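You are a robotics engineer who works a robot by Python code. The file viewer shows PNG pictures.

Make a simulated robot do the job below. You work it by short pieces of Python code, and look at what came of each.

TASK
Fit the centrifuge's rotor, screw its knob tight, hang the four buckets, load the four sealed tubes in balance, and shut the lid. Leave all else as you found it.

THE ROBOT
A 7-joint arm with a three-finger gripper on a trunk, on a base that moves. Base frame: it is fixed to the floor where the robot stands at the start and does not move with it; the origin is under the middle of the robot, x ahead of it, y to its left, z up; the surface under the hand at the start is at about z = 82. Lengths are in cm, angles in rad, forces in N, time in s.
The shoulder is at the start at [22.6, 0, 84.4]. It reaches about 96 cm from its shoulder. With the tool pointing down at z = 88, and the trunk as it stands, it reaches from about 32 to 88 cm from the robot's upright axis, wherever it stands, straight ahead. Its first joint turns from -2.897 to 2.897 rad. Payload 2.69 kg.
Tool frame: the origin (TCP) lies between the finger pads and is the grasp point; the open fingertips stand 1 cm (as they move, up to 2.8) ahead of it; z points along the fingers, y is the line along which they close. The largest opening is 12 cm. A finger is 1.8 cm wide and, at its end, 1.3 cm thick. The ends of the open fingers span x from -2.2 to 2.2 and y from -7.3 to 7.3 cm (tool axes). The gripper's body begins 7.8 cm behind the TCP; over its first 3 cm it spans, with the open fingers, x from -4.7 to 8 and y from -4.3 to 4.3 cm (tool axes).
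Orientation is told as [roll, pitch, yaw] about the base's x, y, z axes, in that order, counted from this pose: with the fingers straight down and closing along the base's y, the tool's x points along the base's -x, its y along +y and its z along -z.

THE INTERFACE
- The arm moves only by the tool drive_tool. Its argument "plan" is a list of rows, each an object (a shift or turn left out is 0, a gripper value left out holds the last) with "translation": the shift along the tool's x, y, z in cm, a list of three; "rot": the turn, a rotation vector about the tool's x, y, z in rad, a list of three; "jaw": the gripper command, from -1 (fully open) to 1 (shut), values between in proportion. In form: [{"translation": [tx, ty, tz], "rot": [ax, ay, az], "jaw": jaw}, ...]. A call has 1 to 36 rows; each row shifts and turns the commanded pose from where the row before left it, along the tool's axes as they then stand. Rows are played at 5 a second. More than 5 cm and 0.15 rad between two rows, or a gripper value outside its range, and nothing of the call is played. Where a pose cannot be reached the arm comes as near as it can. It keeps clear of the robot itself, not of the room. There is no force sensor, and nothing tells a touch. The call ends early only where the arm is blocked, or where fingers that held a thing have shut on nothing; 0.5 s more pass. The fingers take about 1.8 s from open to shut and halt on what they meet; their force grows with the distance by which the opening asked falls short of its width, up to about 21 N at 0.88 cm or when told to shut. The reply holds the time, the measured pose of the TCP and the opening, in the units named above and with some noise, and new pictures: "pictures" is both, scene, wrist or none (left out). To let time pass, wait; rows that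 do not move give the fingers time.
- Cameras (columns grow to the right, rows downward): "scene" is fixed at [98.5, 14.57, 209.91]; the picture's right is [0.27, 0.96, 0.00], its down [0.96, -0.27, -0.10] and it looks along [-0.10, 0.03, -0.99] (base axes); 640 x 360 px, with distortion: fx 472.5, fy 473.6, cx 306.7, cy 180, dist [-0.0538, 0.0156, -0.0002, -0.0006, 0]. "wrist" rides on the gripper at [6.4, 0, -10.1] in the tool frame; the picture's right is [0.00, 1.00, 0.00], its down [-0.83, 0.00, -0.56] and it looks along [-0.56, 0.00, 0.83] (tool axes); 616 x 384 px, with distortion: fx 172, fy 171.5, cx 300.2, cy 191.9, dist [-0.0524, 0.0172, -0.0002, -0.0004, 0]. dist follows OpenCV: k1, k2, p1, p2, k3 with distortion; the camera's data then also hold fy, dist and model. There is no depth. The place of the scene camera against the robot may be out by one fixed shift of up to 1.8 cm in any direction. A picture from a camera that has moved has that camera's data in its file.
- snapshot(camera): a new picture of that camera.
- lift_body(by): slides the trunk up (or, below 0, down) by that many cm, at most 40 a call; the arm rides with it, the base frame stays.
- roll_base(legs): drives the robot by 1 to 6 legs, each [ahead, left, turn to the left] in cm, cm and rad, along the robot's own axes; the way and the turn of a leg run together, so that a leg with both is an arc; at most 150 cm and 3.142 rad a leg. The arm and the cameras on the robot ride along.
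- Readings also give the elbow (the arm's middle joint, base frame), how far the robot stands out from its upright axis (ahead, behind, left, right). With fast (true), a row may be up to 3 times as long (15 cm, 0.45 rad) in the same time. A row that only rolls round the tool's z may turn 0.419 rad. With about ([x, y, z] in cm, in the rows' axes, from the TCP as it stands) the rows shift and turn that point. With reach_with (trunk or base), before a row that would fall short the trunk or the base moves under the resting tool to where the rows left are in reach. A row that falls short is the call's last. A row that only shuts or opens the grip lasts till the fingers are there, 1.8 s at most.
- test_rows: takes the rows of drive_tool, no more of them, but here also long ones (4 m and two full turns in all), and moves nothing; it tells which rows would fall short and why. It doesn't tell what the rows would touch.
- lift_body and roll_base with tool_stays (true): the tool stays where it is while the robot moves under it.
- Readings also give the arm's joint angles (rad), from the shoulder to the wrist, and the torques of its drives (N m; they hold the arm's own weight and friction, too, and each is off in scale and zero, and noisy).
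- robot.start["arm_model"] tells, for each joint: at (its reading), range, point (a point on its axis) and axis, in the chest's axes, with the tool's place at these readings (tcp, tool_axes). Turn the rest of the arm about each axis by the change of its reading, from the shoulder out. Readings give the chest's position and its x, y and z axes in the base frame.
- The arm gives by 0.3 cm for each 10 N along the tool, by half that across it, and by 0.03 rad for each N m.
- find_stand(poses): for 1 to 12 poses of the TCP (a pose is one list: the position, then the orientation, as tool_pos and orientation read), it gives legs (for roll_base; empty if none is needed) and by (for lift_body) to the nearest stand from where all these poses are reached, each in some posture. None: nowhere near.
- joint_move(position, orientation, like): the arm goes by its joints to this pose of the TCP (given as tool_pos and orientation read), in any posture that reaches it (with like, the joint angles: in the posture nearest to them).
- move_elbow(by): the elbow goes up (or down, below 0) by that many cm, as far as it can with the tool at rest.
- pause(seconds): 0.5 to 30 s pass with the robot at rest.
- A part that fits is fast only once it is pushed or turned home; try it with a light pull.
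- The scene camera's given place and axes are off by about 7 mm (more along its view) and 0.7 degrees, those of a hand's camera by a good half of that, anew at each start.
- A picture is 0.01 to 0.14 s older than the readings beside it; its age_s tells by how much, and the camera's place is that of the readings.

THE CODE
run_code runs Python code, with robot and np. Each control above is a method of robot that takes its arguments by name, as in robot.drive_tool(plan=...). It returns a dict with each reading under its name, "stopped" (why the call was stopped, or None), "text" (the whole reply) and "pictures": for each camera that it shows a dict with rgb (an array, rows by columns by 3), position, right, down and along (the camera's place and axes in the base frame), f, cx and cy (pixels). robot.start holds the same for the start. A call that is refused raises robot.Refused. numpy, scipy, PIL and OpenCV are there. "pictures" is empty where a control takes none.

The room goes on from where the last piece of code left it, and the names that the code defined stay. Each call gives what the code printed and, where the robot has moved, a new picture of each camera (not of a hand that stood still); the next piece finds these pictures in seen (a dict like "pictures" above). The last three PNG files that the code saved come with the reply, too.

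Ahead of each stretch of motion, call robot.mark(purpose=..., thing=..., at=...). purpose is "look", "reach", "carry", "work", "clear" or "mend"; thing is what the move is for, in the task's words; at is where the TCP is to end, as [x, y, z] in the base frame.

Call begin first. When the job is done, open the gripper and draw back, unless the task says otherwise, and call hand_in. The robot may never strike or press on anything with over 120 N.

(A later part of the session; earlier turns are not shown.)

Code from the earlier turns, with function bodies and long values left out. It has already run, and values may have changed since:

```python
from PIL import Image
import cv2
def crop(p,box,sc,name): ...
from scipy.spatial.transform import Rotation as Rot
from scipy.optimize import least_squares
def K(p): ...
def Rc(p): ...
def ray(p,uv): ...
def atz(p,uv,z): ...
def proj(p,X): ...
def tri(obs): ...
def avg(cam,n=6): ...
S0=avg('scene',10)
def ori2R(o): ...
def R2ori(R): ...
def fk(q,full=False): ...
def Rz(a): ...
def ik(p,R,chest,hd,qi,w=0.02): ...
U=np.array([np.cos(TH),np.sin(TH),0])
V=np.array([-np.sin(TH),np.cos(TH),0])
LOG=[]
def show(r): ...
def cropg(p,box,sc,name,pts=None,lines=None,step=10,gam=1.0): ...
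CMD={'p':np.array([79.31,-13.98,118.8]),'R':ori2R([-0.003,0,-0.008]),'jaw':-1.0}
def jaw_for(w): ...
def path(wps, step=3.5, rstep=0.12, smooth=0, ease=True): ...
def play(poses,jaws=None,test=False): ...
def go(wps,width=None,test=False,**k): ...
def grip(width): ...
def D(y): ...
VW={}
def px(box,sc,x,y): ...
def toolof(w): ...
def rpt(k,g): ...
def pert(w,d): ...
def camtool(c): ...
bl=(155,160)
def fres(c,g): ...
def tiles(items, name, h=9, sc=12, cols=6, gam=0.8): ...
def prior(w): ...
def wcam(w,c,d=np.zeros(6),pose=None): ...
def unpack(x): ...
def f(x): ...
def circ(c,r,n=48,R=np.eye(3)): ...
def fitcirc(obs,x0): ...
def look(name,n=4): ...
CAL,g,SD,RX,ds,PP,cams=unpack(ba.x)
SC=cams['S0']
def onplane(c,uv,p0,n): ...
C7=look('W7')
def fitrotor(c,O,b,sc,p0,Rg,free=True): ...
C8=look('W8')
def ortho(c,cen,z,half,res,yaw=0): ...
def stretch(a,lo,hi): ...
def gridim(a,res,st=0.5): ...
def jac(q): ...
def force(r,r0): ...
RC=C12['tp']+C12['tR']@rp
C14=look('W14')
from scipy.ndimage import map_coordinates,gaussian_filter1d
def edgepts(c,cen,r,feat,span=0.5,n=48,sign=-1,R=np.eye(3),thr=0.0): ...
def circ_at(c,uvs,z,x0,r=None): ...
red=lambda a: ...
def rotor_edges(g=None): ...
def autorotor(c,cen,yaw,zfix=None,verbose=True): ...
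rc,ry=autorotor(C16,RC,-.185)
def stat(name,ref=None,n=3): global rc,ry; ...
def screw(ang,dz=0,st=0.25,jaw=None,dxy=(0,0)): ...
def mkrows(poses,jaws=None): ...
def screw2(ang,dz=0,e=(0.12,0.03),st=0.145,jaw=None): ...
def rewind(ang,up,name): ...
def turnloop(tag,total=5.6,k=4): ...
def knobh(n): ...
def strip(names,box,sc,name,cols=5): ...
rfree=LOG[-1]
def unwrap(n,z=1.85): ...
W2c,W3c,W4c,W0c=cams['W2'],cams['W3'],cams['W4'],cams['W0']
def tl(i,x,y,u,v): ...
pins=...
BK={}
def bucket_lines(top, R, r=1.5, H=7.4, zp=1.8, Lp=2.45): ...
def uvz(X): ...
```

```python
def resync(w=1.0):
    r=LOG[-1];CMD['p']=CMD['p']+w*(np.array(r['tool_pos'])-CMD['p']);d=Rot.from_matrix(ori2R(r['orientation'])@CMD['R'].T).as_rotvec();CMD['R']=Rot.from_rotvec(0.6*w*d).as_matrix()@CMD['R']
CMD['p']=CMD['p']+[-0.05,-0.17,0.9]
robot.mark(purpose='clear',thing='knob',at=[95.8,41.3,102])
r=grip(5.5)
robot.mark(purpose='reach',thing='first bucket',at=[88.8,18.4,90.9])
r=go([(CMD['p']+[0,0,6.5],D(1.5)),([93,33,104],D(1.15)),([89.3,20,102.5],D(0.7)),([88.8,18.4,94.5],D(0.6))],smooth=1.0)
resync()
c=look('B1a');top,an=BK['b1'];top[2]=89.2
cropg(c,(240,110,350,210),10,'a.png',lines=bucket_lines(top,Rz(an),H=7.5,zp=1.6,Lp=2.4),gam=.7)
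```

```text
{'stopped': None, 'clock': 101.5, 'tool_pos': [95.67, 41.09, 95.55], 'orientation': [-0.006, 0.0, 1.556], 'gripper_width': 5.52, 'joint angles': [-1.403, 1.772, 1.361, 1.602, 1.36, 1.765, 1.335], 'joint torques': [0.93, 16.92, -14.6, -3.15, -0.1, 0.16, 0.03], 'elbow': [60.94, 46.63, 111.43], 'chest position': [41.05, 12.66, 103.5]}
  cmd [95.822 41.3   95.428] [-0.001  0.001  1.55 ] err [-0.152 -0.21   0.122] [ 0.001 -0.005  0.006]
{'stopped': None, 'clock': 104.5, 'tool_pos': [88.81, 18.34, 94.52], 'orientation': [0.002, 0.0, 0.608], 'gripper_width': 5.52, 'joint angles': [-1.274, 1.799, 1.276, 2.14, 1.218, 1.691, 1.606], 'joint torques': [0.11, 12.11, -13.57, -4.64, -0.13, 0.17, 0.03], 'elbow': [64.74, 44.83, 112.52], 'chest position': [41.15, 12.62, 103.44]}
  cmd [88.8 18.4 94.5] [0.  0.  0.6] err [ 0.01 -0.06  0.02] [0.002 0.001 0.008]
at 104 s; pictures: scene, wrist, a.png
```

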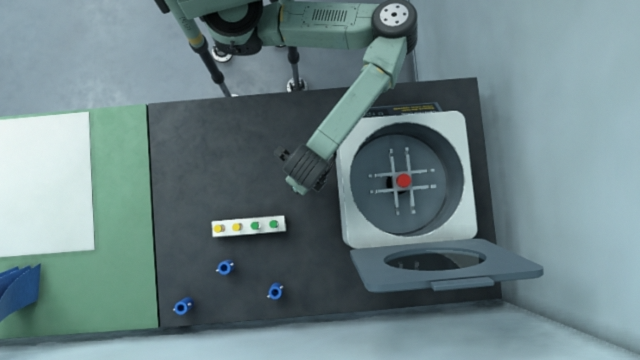

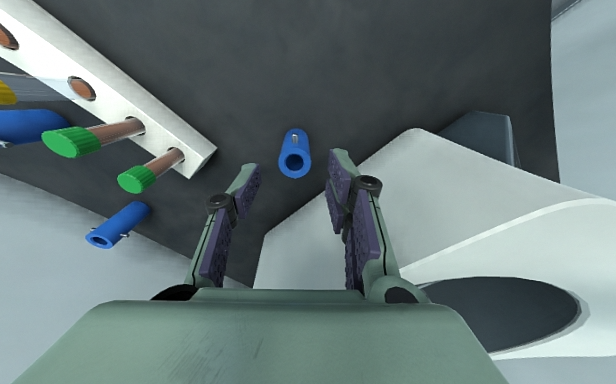

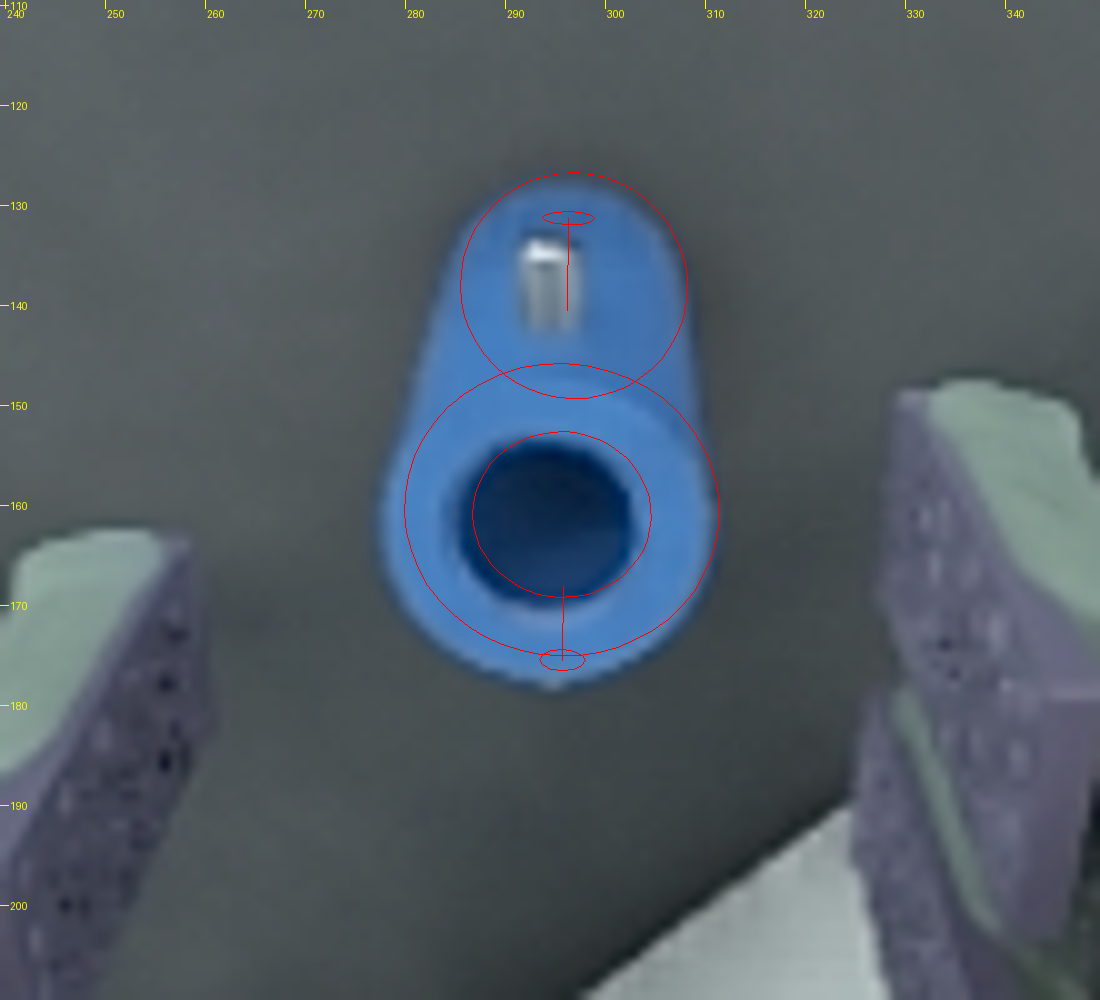

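```python
from scipy.spatial import ConvexHull
blue=lambda a:a[...,2]-0.5*(a[...,0]+a[...,1])
def hull(c,top,R,r,H,n=72):
    P=proj(c,np.vstack([circ(top,r,n,R)[:-1],circ(np.array(top)-H*R[:,2],r,n,R)[:-1]]));h=ConvHull(P);return P,h
ConvHull=ConvexHull
def silpts(c,top,R,r,H,feat,span=4,thr=6,inside=25):
    P,h=hull(c,top,R,r,H);poly=P[np.r_[h.vertices,h.vertices[0]]];d=np.r_[0,np.cumsum(np.linalg.norm(np.diff(poly,axis=0),axis=1))];F=feat(c['rgb'].astype(float));out=[];rs=np.linspace(-span,span,81)
    at=lambda t:np.array([np.interp(t%d[-1],d,poly[:,k]) for k in(0,1)]);ce=poly.mean(0)
    for t in np.arange(0,d[-1],1.5):
        q=at(t);tg=at(t+1)-at(t-1);nn=np.array([tg[1],-tg[0]]);nn/=np.linalg.norm(nn);nn*=np.sign(nn@(q-ce));uv=q+np.outer(rs,nn)
        if uv.min()<0: continue
        v=map_coordinates(F,[uv[:,1],uv[:,0]],order=1,mode='nearest');sp=rs[1]-rs[0];gr=-gaussian_filter1d(v,0.8/sp,order=1,mode='nearest')/sp;k=np.argmax(gr)
        if 2<k<78 and gr[k]>thr and v[:k].max()>inside: out.append(uv[k])
    return np.array(out)
def sildist(c,top,R,r,H,pts):
    P,h=hull(c,top,R,r,H);return (pts@h.equations[:,:2].T+h.equations[:,2]).max(1)
cB=c
views=[cB,C8,C14,W3c,W2c,W0c];x=np.r_[top,1.5,7.5,np.zeros(2*len(views))]
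for it in range(2):
    S=[silpts(v,x[:3],np.eye(3),x[3],x[4],blue) for v in views]
    rr=least_squares(lambda x:np.concatenate([sildist(v,x[:3]+np.r_[x[5+2*i:7+2*i],0],np.eye(3),x[3],x[4],p) for i,(v,p) in enumerate(zip(views,S))]+[x[5:]*8]),x,loss='soft_l1',f_scale=.4);x=rr.x
print(x,np.median(np.abs(rr.fun)))
cropg(cB,(240,110,350,210),10,'a.png',lines=bucket_lines(x[:3]+np.r_[x[5:7],0],Rz(an),r=x[3],H=x[4],zp=1.6,Lp=2.4),gam=.7)
```

```text
[88.854 18.467 89.322  1.537  7.481  0.153 -0.059  0.135 -0.175 -0.266 -0.027 -0.008  0.036 -0.     0.095 -0.057  0.053] 0.14040170791440687
at 104 s; pictures: a.png
```

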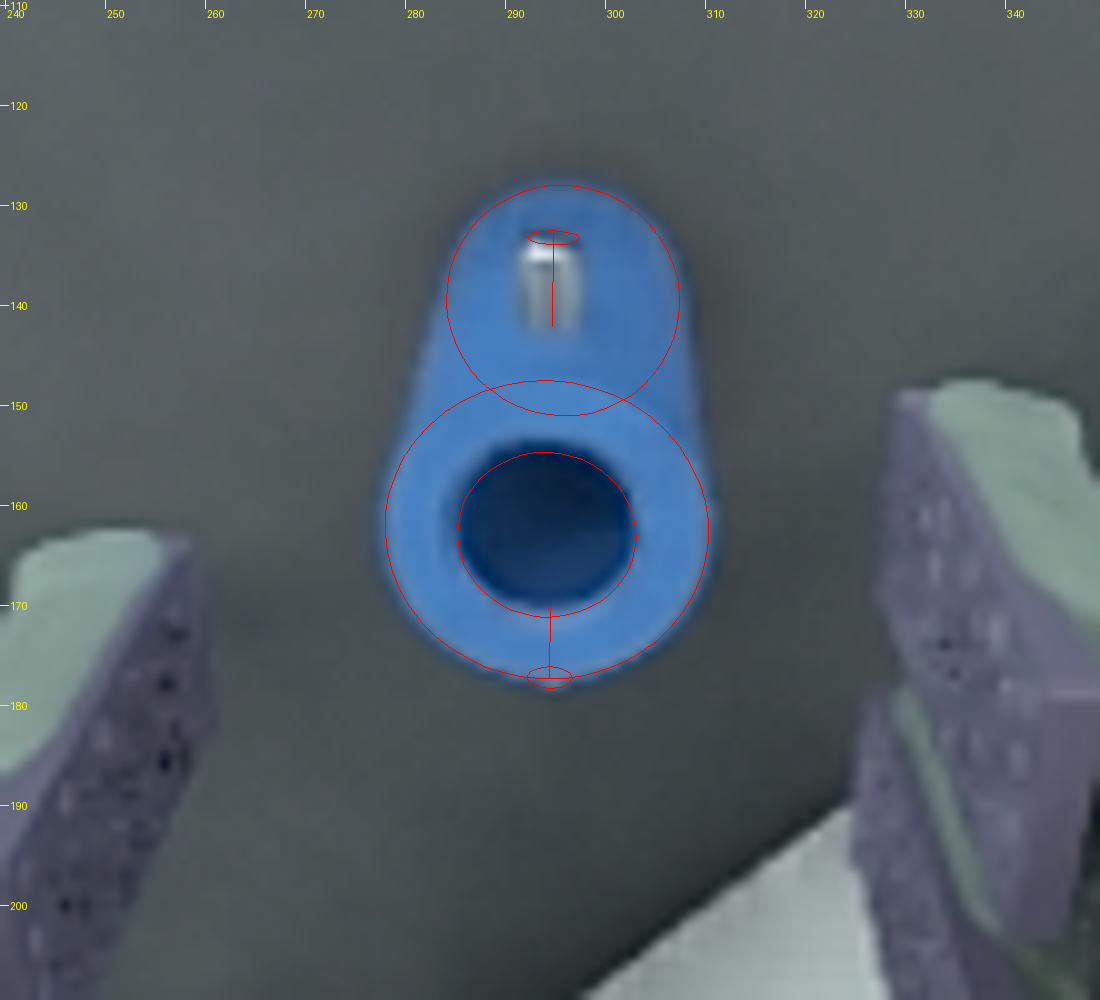

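```python
BR,BH,BZ=1.535,7.5,89.3
def fitbucket(c,top,an,name='a.png'):
    x=np.array(top[:2],float)
    for sp in(6,3):
        S=silpts(c,np.r_[x,BZ],np.eye(3),BR,BH,blue,span=sp);rr=least_squares(lambda x:sildist(c,np.r_[x,BZ],np.eye(3),BR,BH,S),x,loss='cauchy',f_scale=.5);x=rr.x
    top=np.r_[x,BZ];a=c['rgb'].astype(float);F=blue(a)/(a.mean(2)+5)
    ans=an+np.linspace(-.4,.4,81);sc=[]
    for b in ans:
        d=np.array([np.cos(b),np.sin(b),0]);d*=np.sign(d@(c['position']-top));n=np.array([-d[1],d[0],0])
        uv=proj(c,[top+[0,0,-1.6]+t*d+w*n for t in np.linspace(1.65,2.25,6) for w in np.linspace(-.25,.25,7)]);sc.append(map_coordinates(F,[uv[:,1],uv[:,0]],order=1).mean())
    an=ans[np.argmin(gaussian_filter1d(sc,3))];t=c['tR'].T@(top-c['tp']);print('bucket',top,round(an,3),'in tool',t,'res',round(np.median(np.abs(rr.fun)),2))
    u,v=proj(c,top-[0,0,2])[0].astype(int);cropg(c,(u-55,v-50,u+55,v+50),7,name,lines=bucket_lines(top,Rz(an),r=BR,H=BH,zp=1.6,Lp=2.4),gam=.7)
    return top,an,t
top,an,t=fitbucket(cB,top,an)
d=top+[0,0,1.6]-cB['tp']
r=go([(CMD['p']+d,D(an))],width=4.4,step=1.8)
c=look('B1b');top,an,t=fitbucket(c,top,an)
```

```text
bucket [89.019 18.413 89.3  ] 0.608 in tool [-0.238 -0.035  5.209] res 0.15
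{'stopped': None, 'clock': 105.7, 'tool_pos': [89.15, 18.43, 90.71], 'orientation': [0.003, -0.001, 0.609], 'gripper_width': 4.45, 'joint angles': [-1.272, 1.754, 1.356, 2.168, 1.299, 1.646, 1.599], 'joint torques': [0.73, 12.33, -13.4, -3.25, -0.03, 0.07, 0.0], 'elbow': [64.84, 45.11, 110.84], 'chest position': [41.16, 12.62, 103.44]}
  cmd [89.02  18.457 90.911] [0.    0.    0.608] err [ 0.13  -0.027 -0.201] [0.003 0.001 0.001]
bucket [88.949 18.435 89.3  ] 0.618 in tool [0.103 0.102 1.44 ] res 0.19
at 106 s; pictures: scene, wrist, a.png
```

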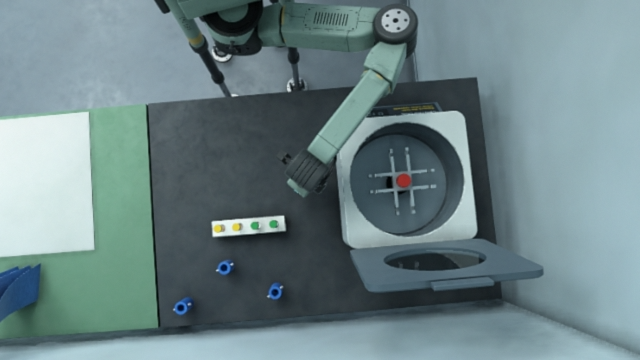

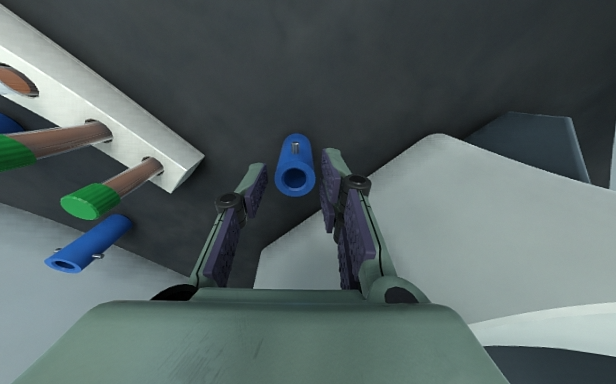

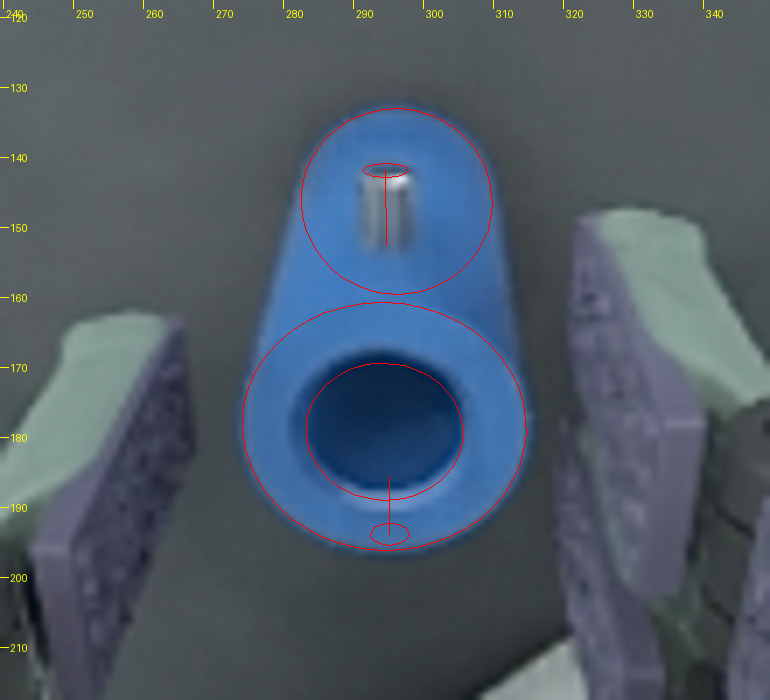

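```python
RCEN=np.array([95.79,41.27,91.75]);RY=-0.183
def slot(k): return RCEN+7.02*np.array([np.cos(RY+k*np.pi/2),np.sin(RY+k*np.pi/2),0])
def heldbucket(c,x0=None,name='a.png'):
    ct=camtool(CAL);ct['rgb']=c['rgb'];x=np.array([0,0,1.6,0,0.]) if x0 is None else x0.copy()
    RB=lambda x:Rot.from_rotvec([x[3],x[4],0]).as_matrix()@np.diag([1.,-1,-1])
    for sp in(5,3,2.5):
        S=silpts(ct,x[:3],RB(x),BR,BH,blue,span=sp,thr=4,inside=18);rr=least_squares(lambda x:sildist(ct,x[:3],RB(x),BR,BH,S),x,loss='cauchy',f_scale=.4);x=rr.x
    R=RB(x);top=x[:3];a=c['rgb'].astype(float);F=blue(a)/(a.mean(2)+5);ans=np.linspace(-.4,.4,81);sc=[]
    for b in ans:
        Rb=R@Rz(b);uv=proj(ct,[top+Rb@[t,w,-1.6] for t in np.linspace(1.65,2.25,6) for w in np.linspace(-.25,.25,7)]);sc.append(map_coordinates(F,[uv[:,1],uv[:,0]],order=1).mean())
    b=ans[np.argmin(gaussian_filter1d(sc,3))];R=R@Rz(b);print('held',x,'pin',round(b,3),'res',round(np.median(np.abs(rr.fun)),2),len(S))
    return x,top,R
def placecheck(name,k,x0=None):
    c=look(name);cc,yy=autorotor(c,RCEN+c['tR']@[-.14,0,0],RY);x,top,R=heldbucket(c,x0)
    Tw=c['tp']+c['tR']@top;Rw=c['tR']@R;Rk=Rz(yy+k*np.pi/2);sl=cc+7.02*Rk[:,0]
    rel=lambda d:Rk.T@(Tw-d*Rw[:,2]-sl);pa=Rk.T@Rw[:,0];ye=(np.arctan2(pa[1],pa[0]))%np.pi-np.pi/2
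    print('(radial,lateral,up) bottom',rel(BH),'pins',rel(1.6),'yaw err',round(ye,3))
    L=bucket_lines(Tw,Rw,r=BR,H=BH,zp=1.6,Lp=2.4)+[[cc+Rk@[t,sg*w,0] for t,w in[(2.38,1.644),(8.35,1.644),(8.35,2.38),(2.38,2.38)]] for sg in(-1,1)]
    cropg(c,(215,95,375,225),7,'a.png',lines=L,gam=.7)
    return dict(c=c,x=x,Tw=Tw,Rw=Rw,Rk=Rk,sl=sl,ye=ye)
def closeon(t,an,tz=1.6,ty=0.02):
    p=CMD['p']+CMD['R']@(t-[0,ty,tz])*0.9;return play([(p,D(an)),(p,D(an))],[1,1])
r=closeon(t,0.615)
if 2.6<r['gripper_width']<3.3:
    p=CMD['p'];sl=slot(2);robot.mark(purpose='carry',thing='first bucket',at=[float(sl[0]),float(sl[1]),94.4])
    r=go([(p+[0,0,10],D(0.8)),([88.9,21,109.5],D(1.1)),([sl[0],sl[1]-1,109.5],D(1.388)),([sl[0],sl[1],101.7],D(1.388))],smooth=1.0)
    pc=placecheck('B1c',2)
```

```text
{'stopped': None, 'clock': 106.4, 'tool_pos': [89.07, 18.48, 90.98], 'orientation': [0.004, -0.001, 0.612], 'gripper_width': 3.02, 'joint angles': [-1.274, 1.758, 1.351, 2.168, 1.293, 1.648, 1.595], 'joint torques': [1.12, 12.7, -13.45, -4.1, -0.05, 0.09, 0.05], 'elbow': [64.95, 45.1, 110.81], 'chest position': [41.16, 12.62, 103.43]}
  cmd [88.902 18.465 91.055] [0.    0.    0.615] err [ 0.168  0.015 -0.075] [ 0.004  0.001 -0.003]
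{'stopped': None, 'clock': 109.9, 'tool_pos': [89.11, 42.59, 101.72], 'orientation': [0.0, 0.002, 1.387], 'gripper_width': 3.02, 'joint angles': [-1.587, 1.899, 1.288, 1.689, 1.201, 1.798, 1.553], 'joint torques': [0.4, 14.64, -14.89, -4.65, -0.05, 0.09, 0.03], 'elbow': [54.03, 46.52, 116.06], 'chest position': [41.1, 12.58, 103.42]}
  cmd [ 88.887  42.548 101.7  ] [0.    0.    1.388] err [0.223 0.042 0.02 ] [-0.002  0.    -0.001]
rotor [95.946 41.414 91.594 -0.181 -0.009] 185 0.011
held [ 0.045 -0.001  1.692  0.004  0.005] pin 0.01 res 0.07 111
(radial,lateral,up) bottom [-0.076  0.219  1.007] pins [-0.048  0.18   6.907] yaw err 0.009
at 110 s; pictures: scene, wrist, a.png
```

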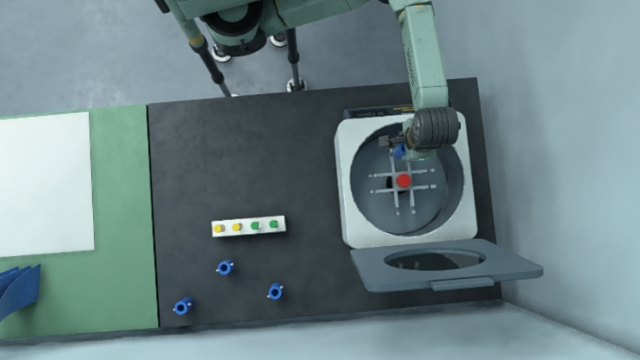

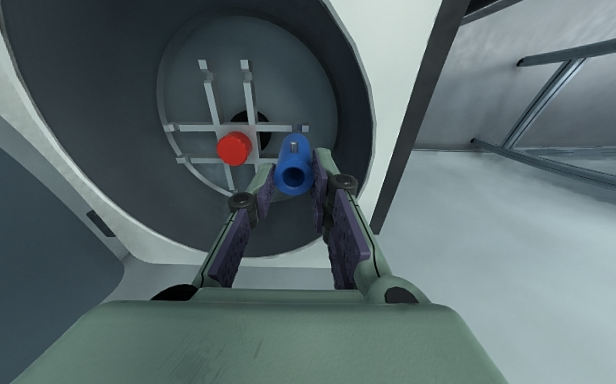

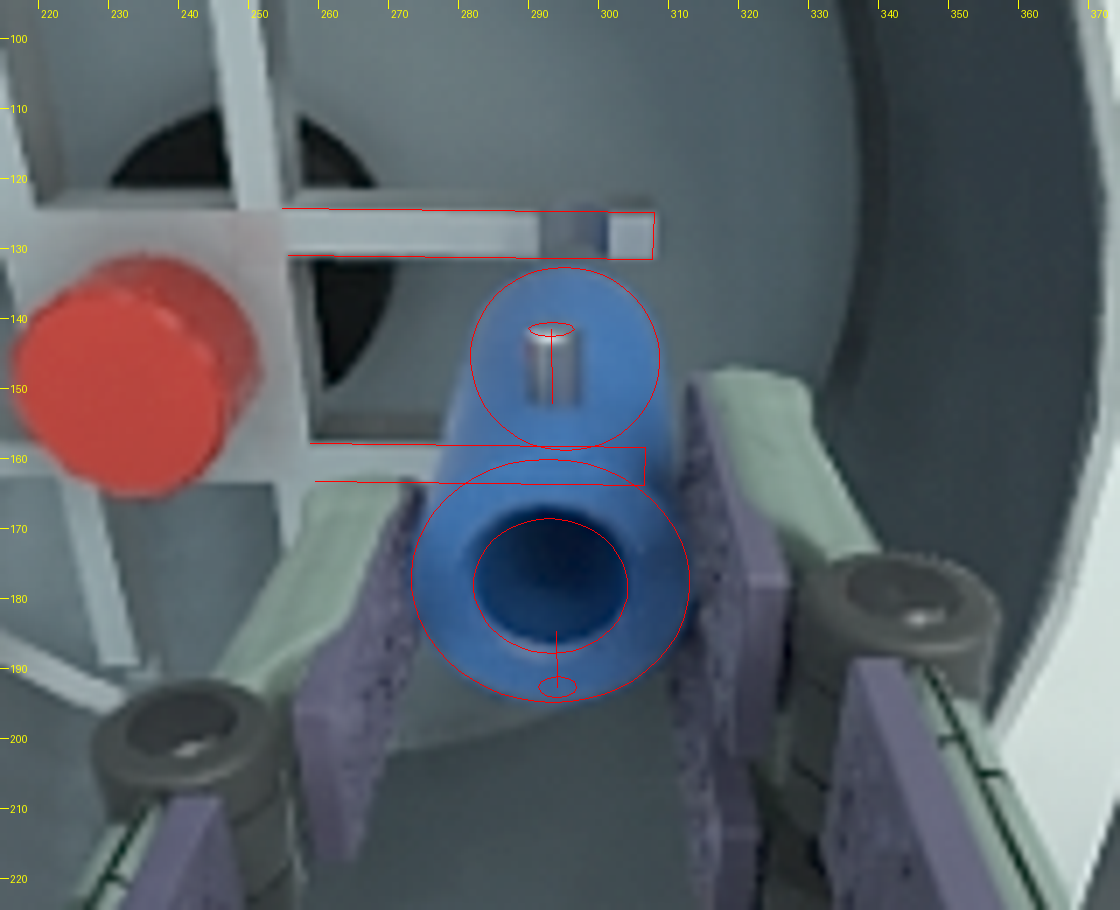

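```python
def adjust(pc,d,up,name,k,step=1.0,gain=0.85,lead=True):
    e=pc['Rk'].T@(pc['Tw']-d*pc['Rw'][:,2]-pc['sl']);dxy=-gain*pc['Rk']@[e[0],e[1],0];dz=up-e[2];R=Rz(-pc['ye']*0.7)@CMD['R'];p=CMD['p'].copy();n=max(2,int(np.ceil(abs(dz)/step)))
    play([(p+dxy*(1 if lead else (i+1)/n)+[0,0,dz*(i+1)/n],R) for i in range(n)]);print('force',force(LOG[-1],rfree)[:3]);return placecheck(name,k,pc['x'])
rfree=LOG[-1]
pc=adjust(pc,BH,-0.3,'B1d',2,step=0.45)
```

```text
{'stopped': None, 'clock': 110.8, 'tool_pos': [88.93, 42.77, 100.49], 'orientation': [0.002, 0.002, 1.385], 'gripper_width': 3.02, 'joint angles': [-1.593, 1.88, 1.304, 1.709, 1.218, 1.78, 1.552], 'joint torques': [0.75, 14.92, -14.9, -4.34, -0.04, 0.04, 0.05], 'elbow': [54.29, 46.56, 115.23], 'chest position': [41.11, 12.58, 103.4]}
  cmd [ 88.858  42.743 100.393] [0.    0.    1.382] err [0.072 0.027 0.097] [-0.002  0.002  0.003]
force [-0.285  0.594  0.027]
rotor [95.878 41.399 91.643 -0.183 -0.004] 179 0.012
held [ 0.067 -0.002  1.667  0.004  0.001] pin 0.01 res 0.07 110
(radial,lateral,up) bottom [ 0.023  0.027 -0.327] pins [0.037 0.013 5.573] yaw err 0.009
at 111 s; pictures: scene, wrist, a.png
```

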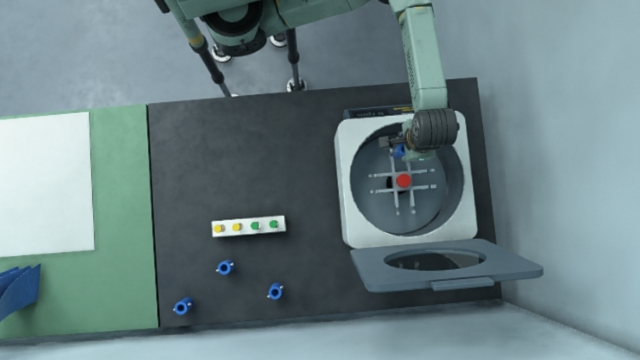

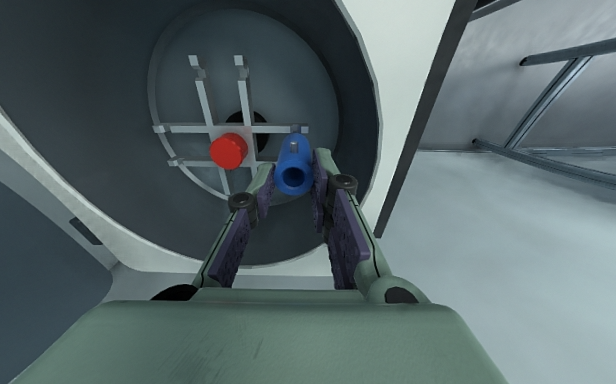

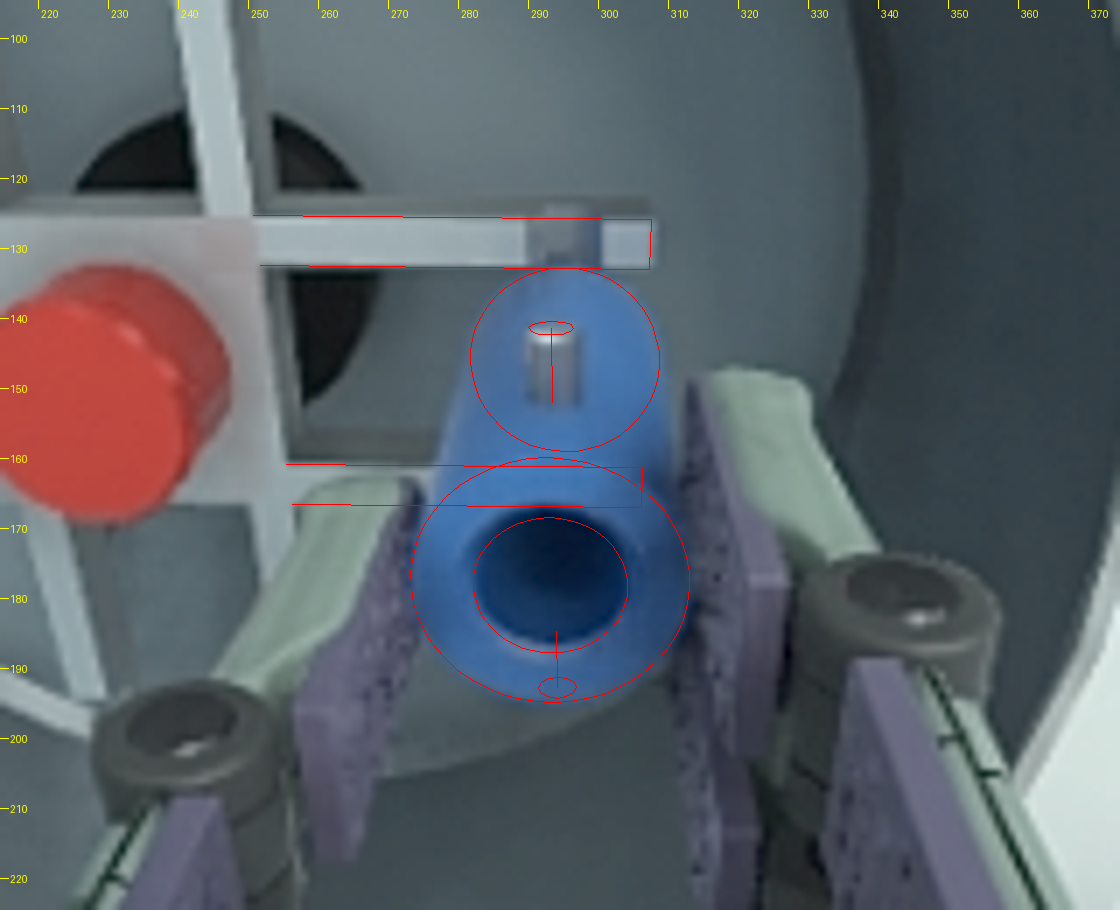

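```python
_held=heldbucket;HB={'fix':None}
def heldbucket(c,x0=None):
    if HB['fix'] is not None: return HB['fix']
    HB['last']=_held(c,x0);return HB['last']
HB['fix']=_held(pc['c'],pc['x'])
pc=adjust(pc,1.6,0.6,'B1e',2,step=1.0)
```

```text
held [ 0.069 -0.003  1.664  0.004  0.001] pin 0.01 res 0.07 111
{'stopped': None, 'clock': 112.2, 'tool_pos': [88.97, 42.64, 95.44], 'orientation': [0.002, 0.001, 1.378], 'gripper_width': 3.02, 'joint angles': [-1.606, 1.815, 1.367, 1.778, 1.286, 1.716, 1.538], 'joint torques': [1.02, 15.17, -15.22, -4.26, -0.09, 0.11, 0.04], 'elbow': [53.46, 47.38, 112.7], 'chest position': [41.1, 12.59, 103.41]}
  cmd [88.891 42.748 95.42 ] [0.    0.    1.375] err [ 0.079 -0.108  0.02 ] [-0.001  0.002  0.003]
force [-0.179  1.053 -0.888]
rotor [95.957 41.376 91.667 -0.18  -0.008] 168 0.008
(radial,lateral,up) bottom [ 0.029  0.129 -5.363] pins [0.042 0.115 0.537] yaw err -0.001
at 112 s; pictures: scene, wrist, a.png
```

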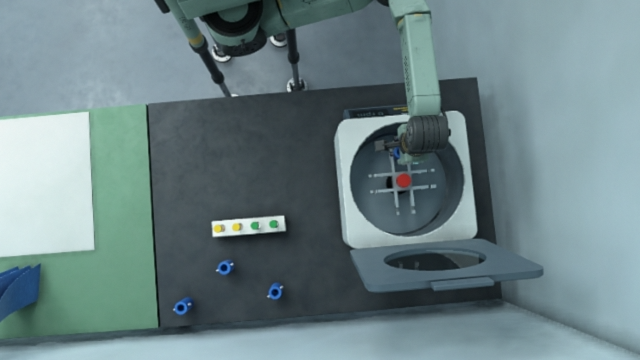

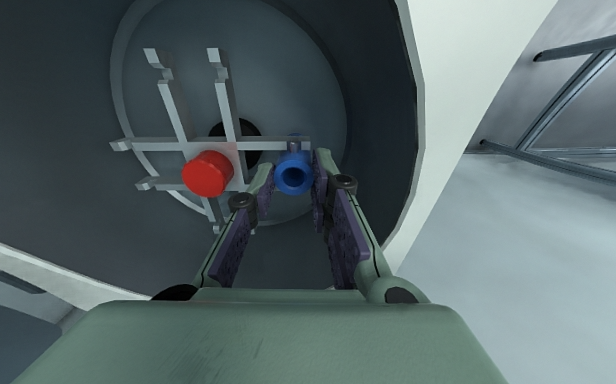

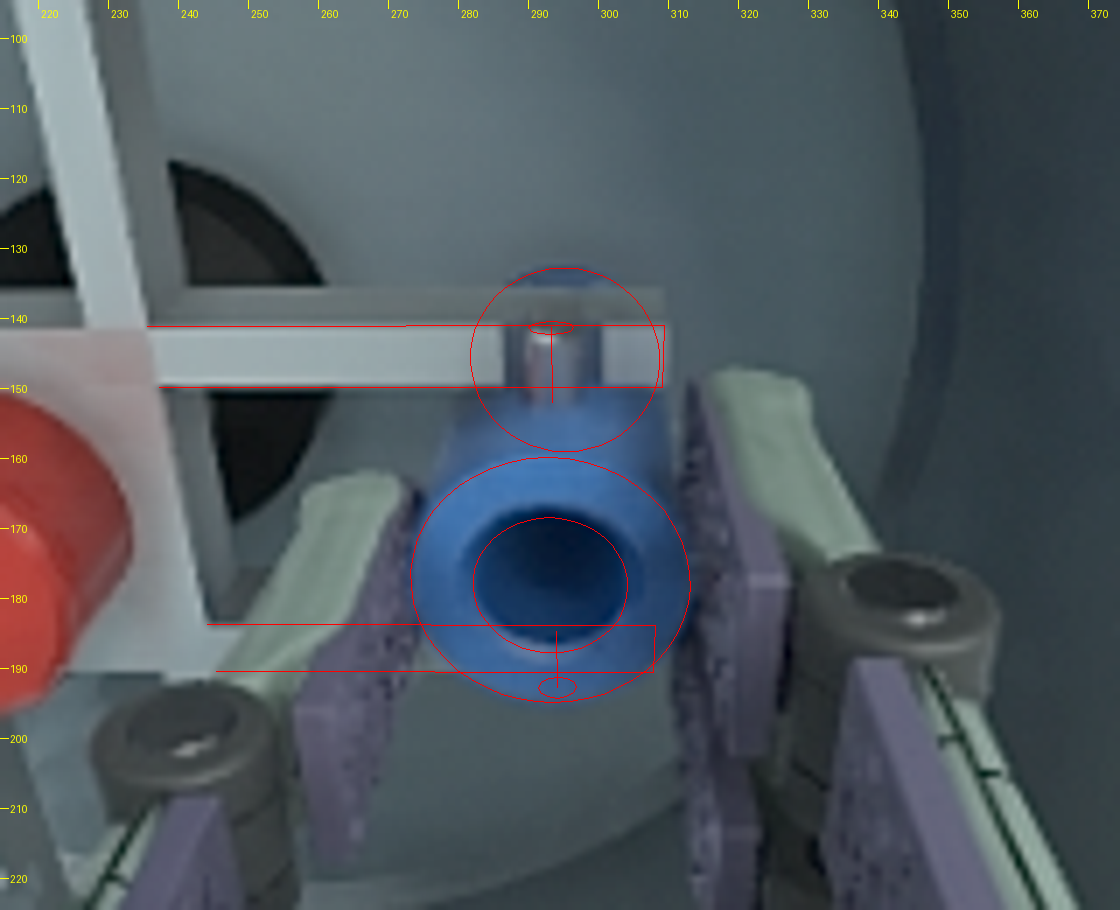

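```python
pc=adjust(pc,1.6,-0.55,'B1f',2,step=0.45)
e=pc['Rk'].T@(pc['Tw']-1.6*pc['Rw'][:,2]-pc['sl'])
if abs(e[0])<0.2 and e[2]<-0.3:
    robot.mark(purpose='clear',thing='first bucket',at=[88.9,42.7,102])
    r=grip(4.6);c=look('B1g');cropg(c,(215,95,375,225),7,'b.png',gam=.7)
```

```text
{'stopped': None, 'clock': 113.1, 'tool_pos': [89.14, 42.84, 94.46], 'orientation': [0.002, 0.001, 1.38], 'gripper_width': 3.02, 'joint angles': [-1.606, 1.801, 1.384, 1.784, 1.304, 1.702, 1.538], 'joint torques': [1.47, 14.32, -14.51, -3.94, -0.03, -0.29, 0.07], 'elbow': [53.76, 47.5, 112.37], 'chest position': [41.09, 12.58, 103.41]}
  cmd [88.944 42.838 94.334] [0.    0.    1.376] err [0.196 0.002 0.126] [-0.001  0.002  0.004]
force [-1.617  1.283  1.943]
rotor [95.968 41.392 91.79  -0.188 -0.006] 175 0.012
(radial,lateral,up) bottom [-0.037 -0.033 -6.508] pins [-0.025 -0.046 -0.608] yaw err 0.009
{'stopped': None, 'clock': 113.9, 'tool_pos': [89.0, 42.74, 94.35], 'orientation': [0.002, -0.001, 1.38], 'gripper_width': 4.62, 'joint angles': [-1.606, 1.799, 1.384, 1.787, 1.304, 1.7, 1.534], 'joint torques': [0.41, 14.53, -14.85, -3.55, -0.08, 0.13, 0.04], 'elbow': [53.76, 47.5, 112.37], 'chest position': [41.1, 12.58, 103.41]}
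  cmd [88.944 42.838 94.334] [0.    0.    1.376] err [ 0.056 -0.098  0.016] [0.001 0.002 0.004]
at 114 s; pictures: scene, wrist, a.png, b.png
```

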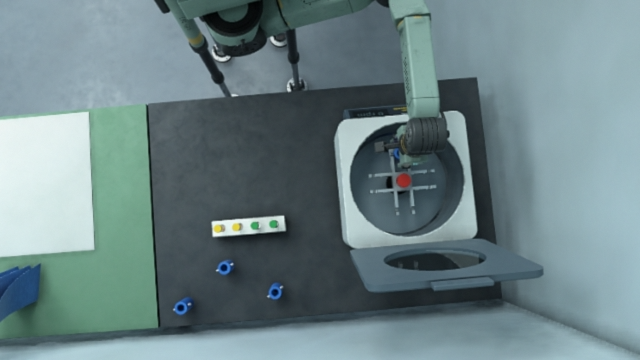

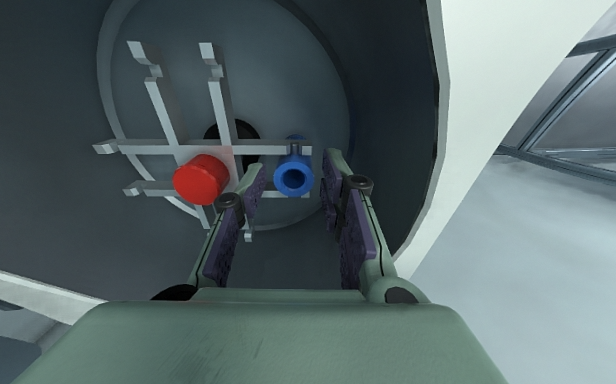

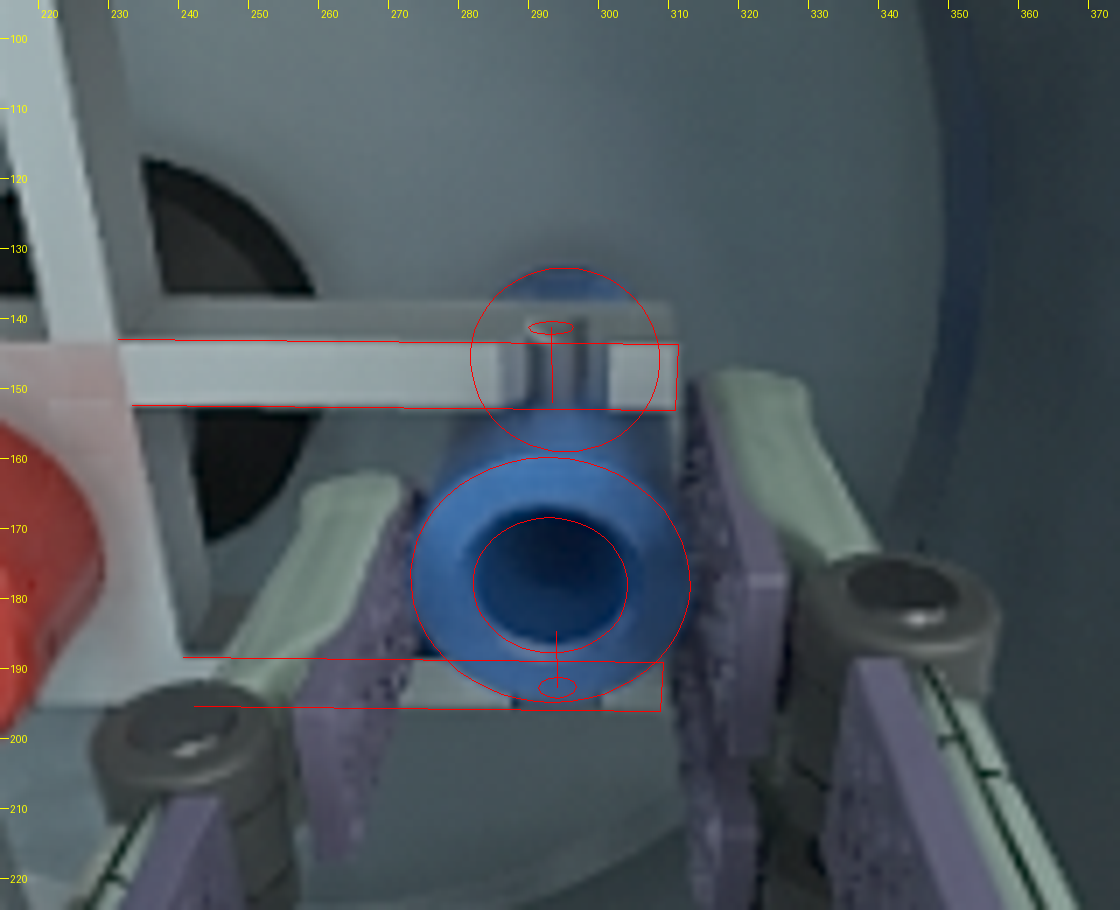

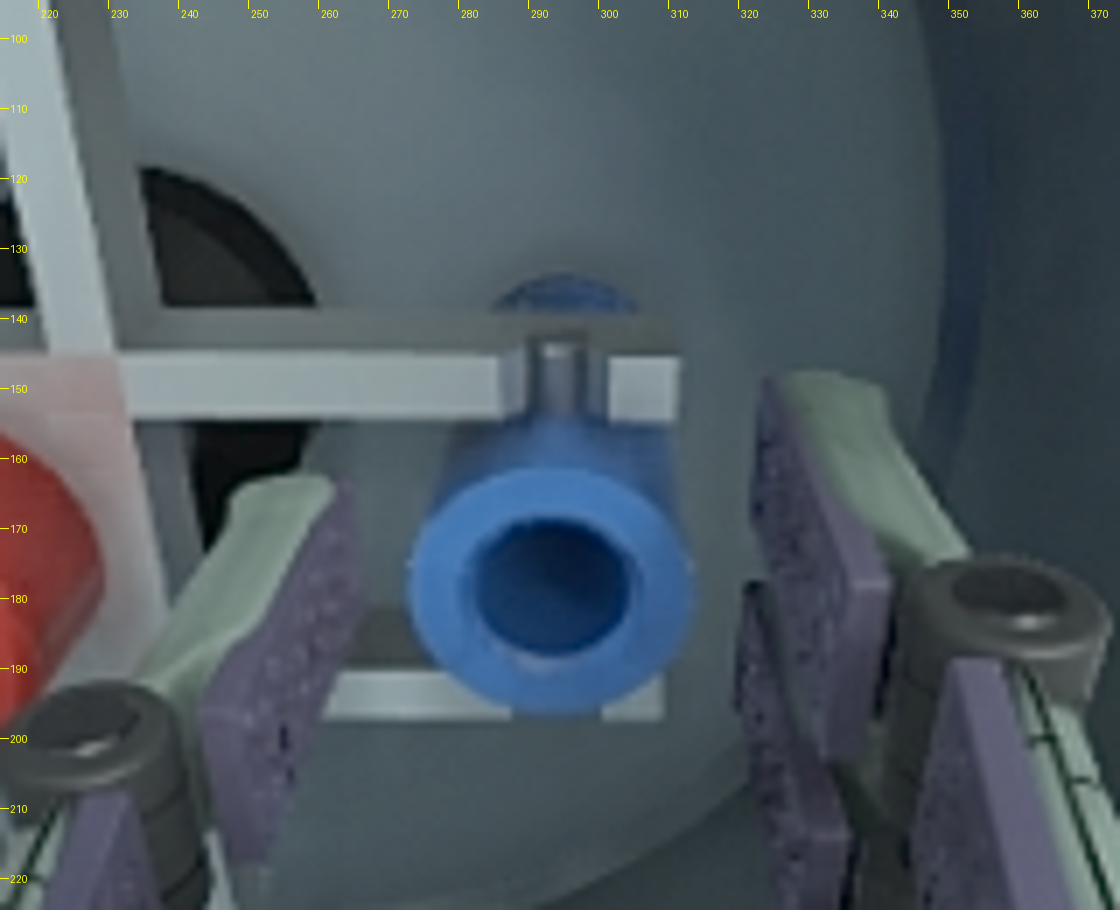

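```python
def tobucket(n,tag,label,tz):
    top,an=BK[n];top=np.r_[top[:2],BZ];p=CMD['p'].copy();y0=R2ori(CMD['R'])[2]%(2*np.pi)
    robot.mark(purpose='reach',thing=label,at=[float(top[0]),float(top[1]),BZ+tz])
    via=86*U+42*V+[0,0,103.5];h=top+[0,0,5];dv=(via-h)[:2];dv/=np.linalg.norm(dv)
    w=[([p[0],p[1],102.5],CMD['R']),(via,D(y0*.65+an*.35)),(np.r_[h[:2]+2*dv,99.5],D(an)),(h,D(an))]
    if (p@V)<53: w[1]=(88*U+38*V+[0,0,103.5],w[1][1])
    tr=robot.test_rows(plan=mkrows(path(w,smooth=1.0)));print(tr['text'])
    ps=path(w,smooth=1.0);r=play(ps,[None]*3+[jaw_for(5.2)]*(len(ps)-3))
    assert not r['stopped'];resync(0.5)
    c=look(tag+'a');top,an,t=fitbucket(c,top,an,'b.png');assert np.abs(t[:2]).max()<0.8
    r=go([(CMD['p']+top+[0,0,tz]-c['tp'],D(an))],width=4.5,step=1.8)
    c=look(tag+'b');return fitbucket(c,top,an)
top,an,t=tobucket('b3','B2','second bucket',1.8)
```

```text
every row is in reach
{'stopped': None, 'clock': 118.3, 'tool_pos': [113.86, 3.35, 94.61], 'orientation': [-0.001, -0.001, 1.904], 'gripper_width': 5.21, 'joint angles': [-0.428, 1.864, 1.62, 1.1, 1.286, 1.66, 0.552], 'joint torques': [0.1, 20.61, -13.16, -3.34, -0.06, -0.03, 0.0], 'elbow': [83.99, 23.43, 113.8], 'chest position': [41.09, 12.58, 103.41]}
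  cmd [114.004   3.135  94.3  ] [0.    0.    1.903] err [-0.144  0.215  0.31 ] [ 0.001 -0.001  0.001]
bucket [113.895   3.1    89.3  ] 1.913 in tool [0.155 0.099 5.239] res 0.15
{'stopped': None, 'clock': 119.2, 'tool_pos': [113.94, 3.06, 91.08], 'orientation': [-0.001, 0.001, 1.913], 'gripper_width': 4.49, 'joint angles': [-0.435, 1.822, 1.644, 1.14, 1.312, 1.609, 0.52], 'joint torques': [0.81, 20.0, -12.87, -3.86, -0.02, -0.01, 0.06], 'elbow': [84.45, 23.84, 112.13], 'chest position': [41.09, 12.58, 103.41]}
  cmd [113.894   3.068  91.015] [0.    0.    1.913] err [ 0.046 -0.008  0.065] [-0.001 -0.001 -0.   ]
bucket [113.971   3.098  89.3  ] 1.903 in tool [-0.111 -0.014  1.782] res 0.15
at 119 s; pictures: scene, wrist, b.png, a.png
```

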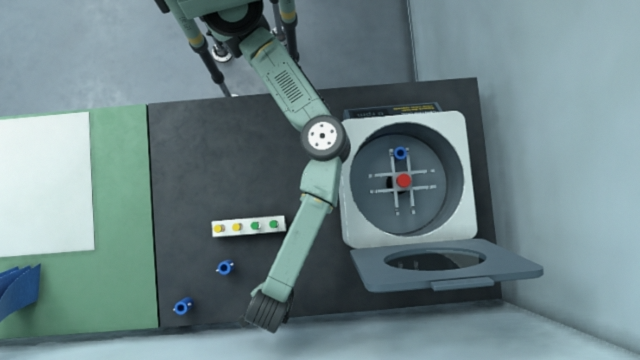

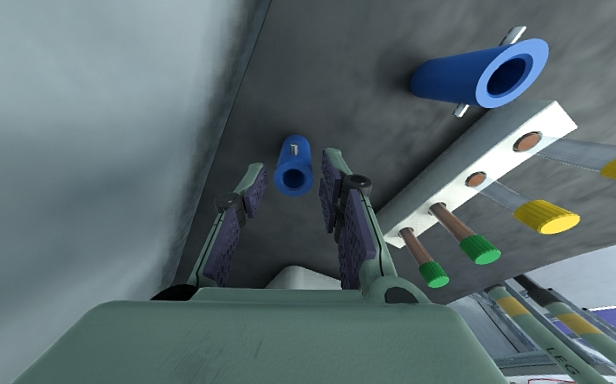

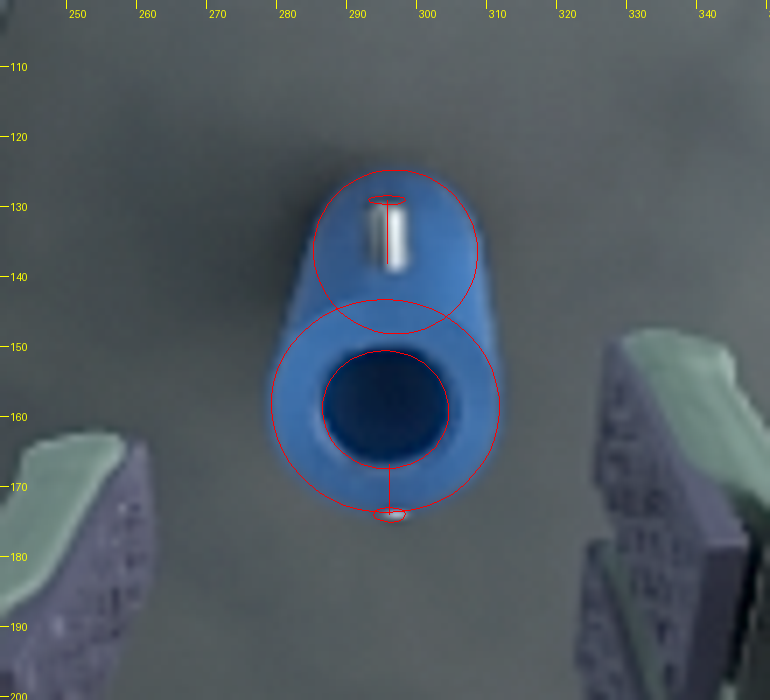

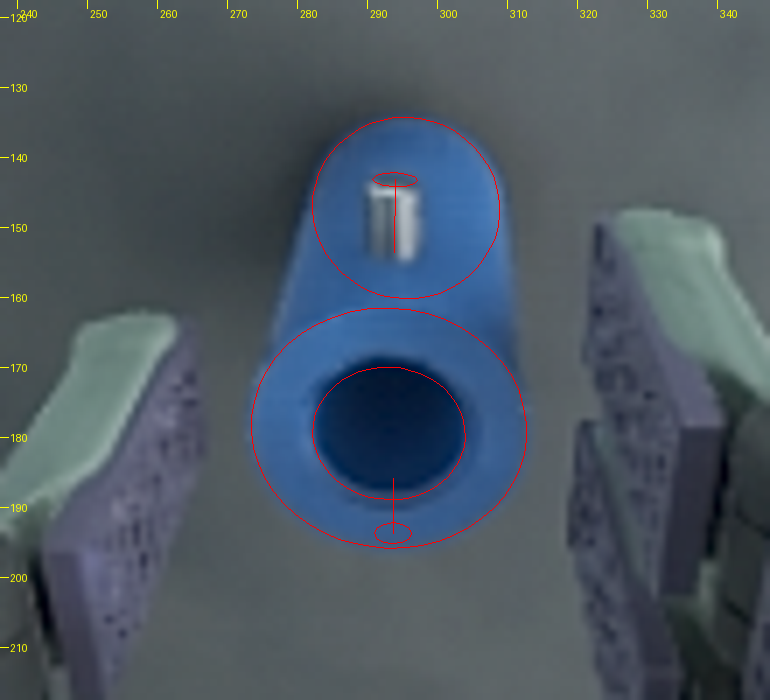

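```python
def UV(u,v,z): return u*U+v*V+np.array([0,0,z])
def carrybucket(t,an,tz,k,yaw,tag,label,mid):
    global rfree
    r=closeon(t,an,tz);assert 2.6<r['gripper_width']<3.3
    p=CMD['p'].copy();sl=slot(k)+D(yaw)@[-.17,0,0];robot.mark(purpose='carry',thing=label,at=[float(sl[0]),float(sl[1]),92.8+tz])
    w=[(p+[0,0,5],D(an))]+[(q,D(an+(yaw-an)*f)) for q,f in mid]+[(np.r_[(sl-V)[:2],109.5],D(yaw)),(np.r_[sl[:2],99.9+tz],D(yaw))]
    ps=path(w,smooth=1.0);tr=robot.test_rows(plan=mkrows(ps))['text'];print(tr);assert tr.startswith('every')
    r=play(ps);rfree=r;HB['fix']=None;return placecheck(tag+'c',k,np.array([0,0,tz,0,0.]))
pc=carrybucket(t,1.908,1.8,1,RY+np.pi,'B2','second bucket',[(UV(108,25,104),.25),(UV(99,30,109),.5),(UV(87,41,109.7),.8)])
```

```text
{'stopped': None, 'clock': 119.7, 'tool_pos': [114.01, 3.05, 91.03], 'orientation': [-0.001, 0.001, 1.913], 'gripper_width': 3.03, 'joint angles': [-0.436, 1.822, 1.644, 1.138, 1.312, 1.609, 0.524], 'joint torques': [0.54, 20.25, -13.18, -3.08, -0.06, 0.01, 0.0], 'elbow': [84.43, 23.82, 112.59], 'chest position': [41.1, 12.58, 103.41]}
  cmd [113.889   3.172  91.031] [0.    0.    1.908] err [ 0.121 -0.122 -0.001] [-0.001 -0.001  0.005]
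every row is in reach
{'stopped': None, 'clock': 124.5, 'tool_pos': [97.12, 48.09, 101.53], 'orientation': [-0.002, 0.002, 2.958], 'gripper_width': 3.03, 'joint angles': [-1.342, 1.881, 1.388, 1.276, 1.318, 1.826, 0.182], 'joint torques': [0.19, 18.34, -14.06, -3.44, -0.11, 0.01, 0.06], 'elbow': [62.14, 44.96, 114.79], 'chest position': [41.08, 12.58, 103.51]}
  cmd [ 96.9    48.204 101.7  ] [0.    0.    2.959] err [ 0.22  -0.114 -0.17 ] [ 0.002 -0.002 -0.001]
rotor [95.682 41.194 91.733 -0.191  0.01 ] 178 0.018
held [-0.021 -0.003  1.682 -0.017 -0.003] pin 0.01 res 0.12 100
(radial,lateral,up) bottom [-0.043 -0.114  0.607] pins [ 0.047 -0.118  6.506] yaw err 0.018
at 125 s; pictures: scene, wrist, a.png
```

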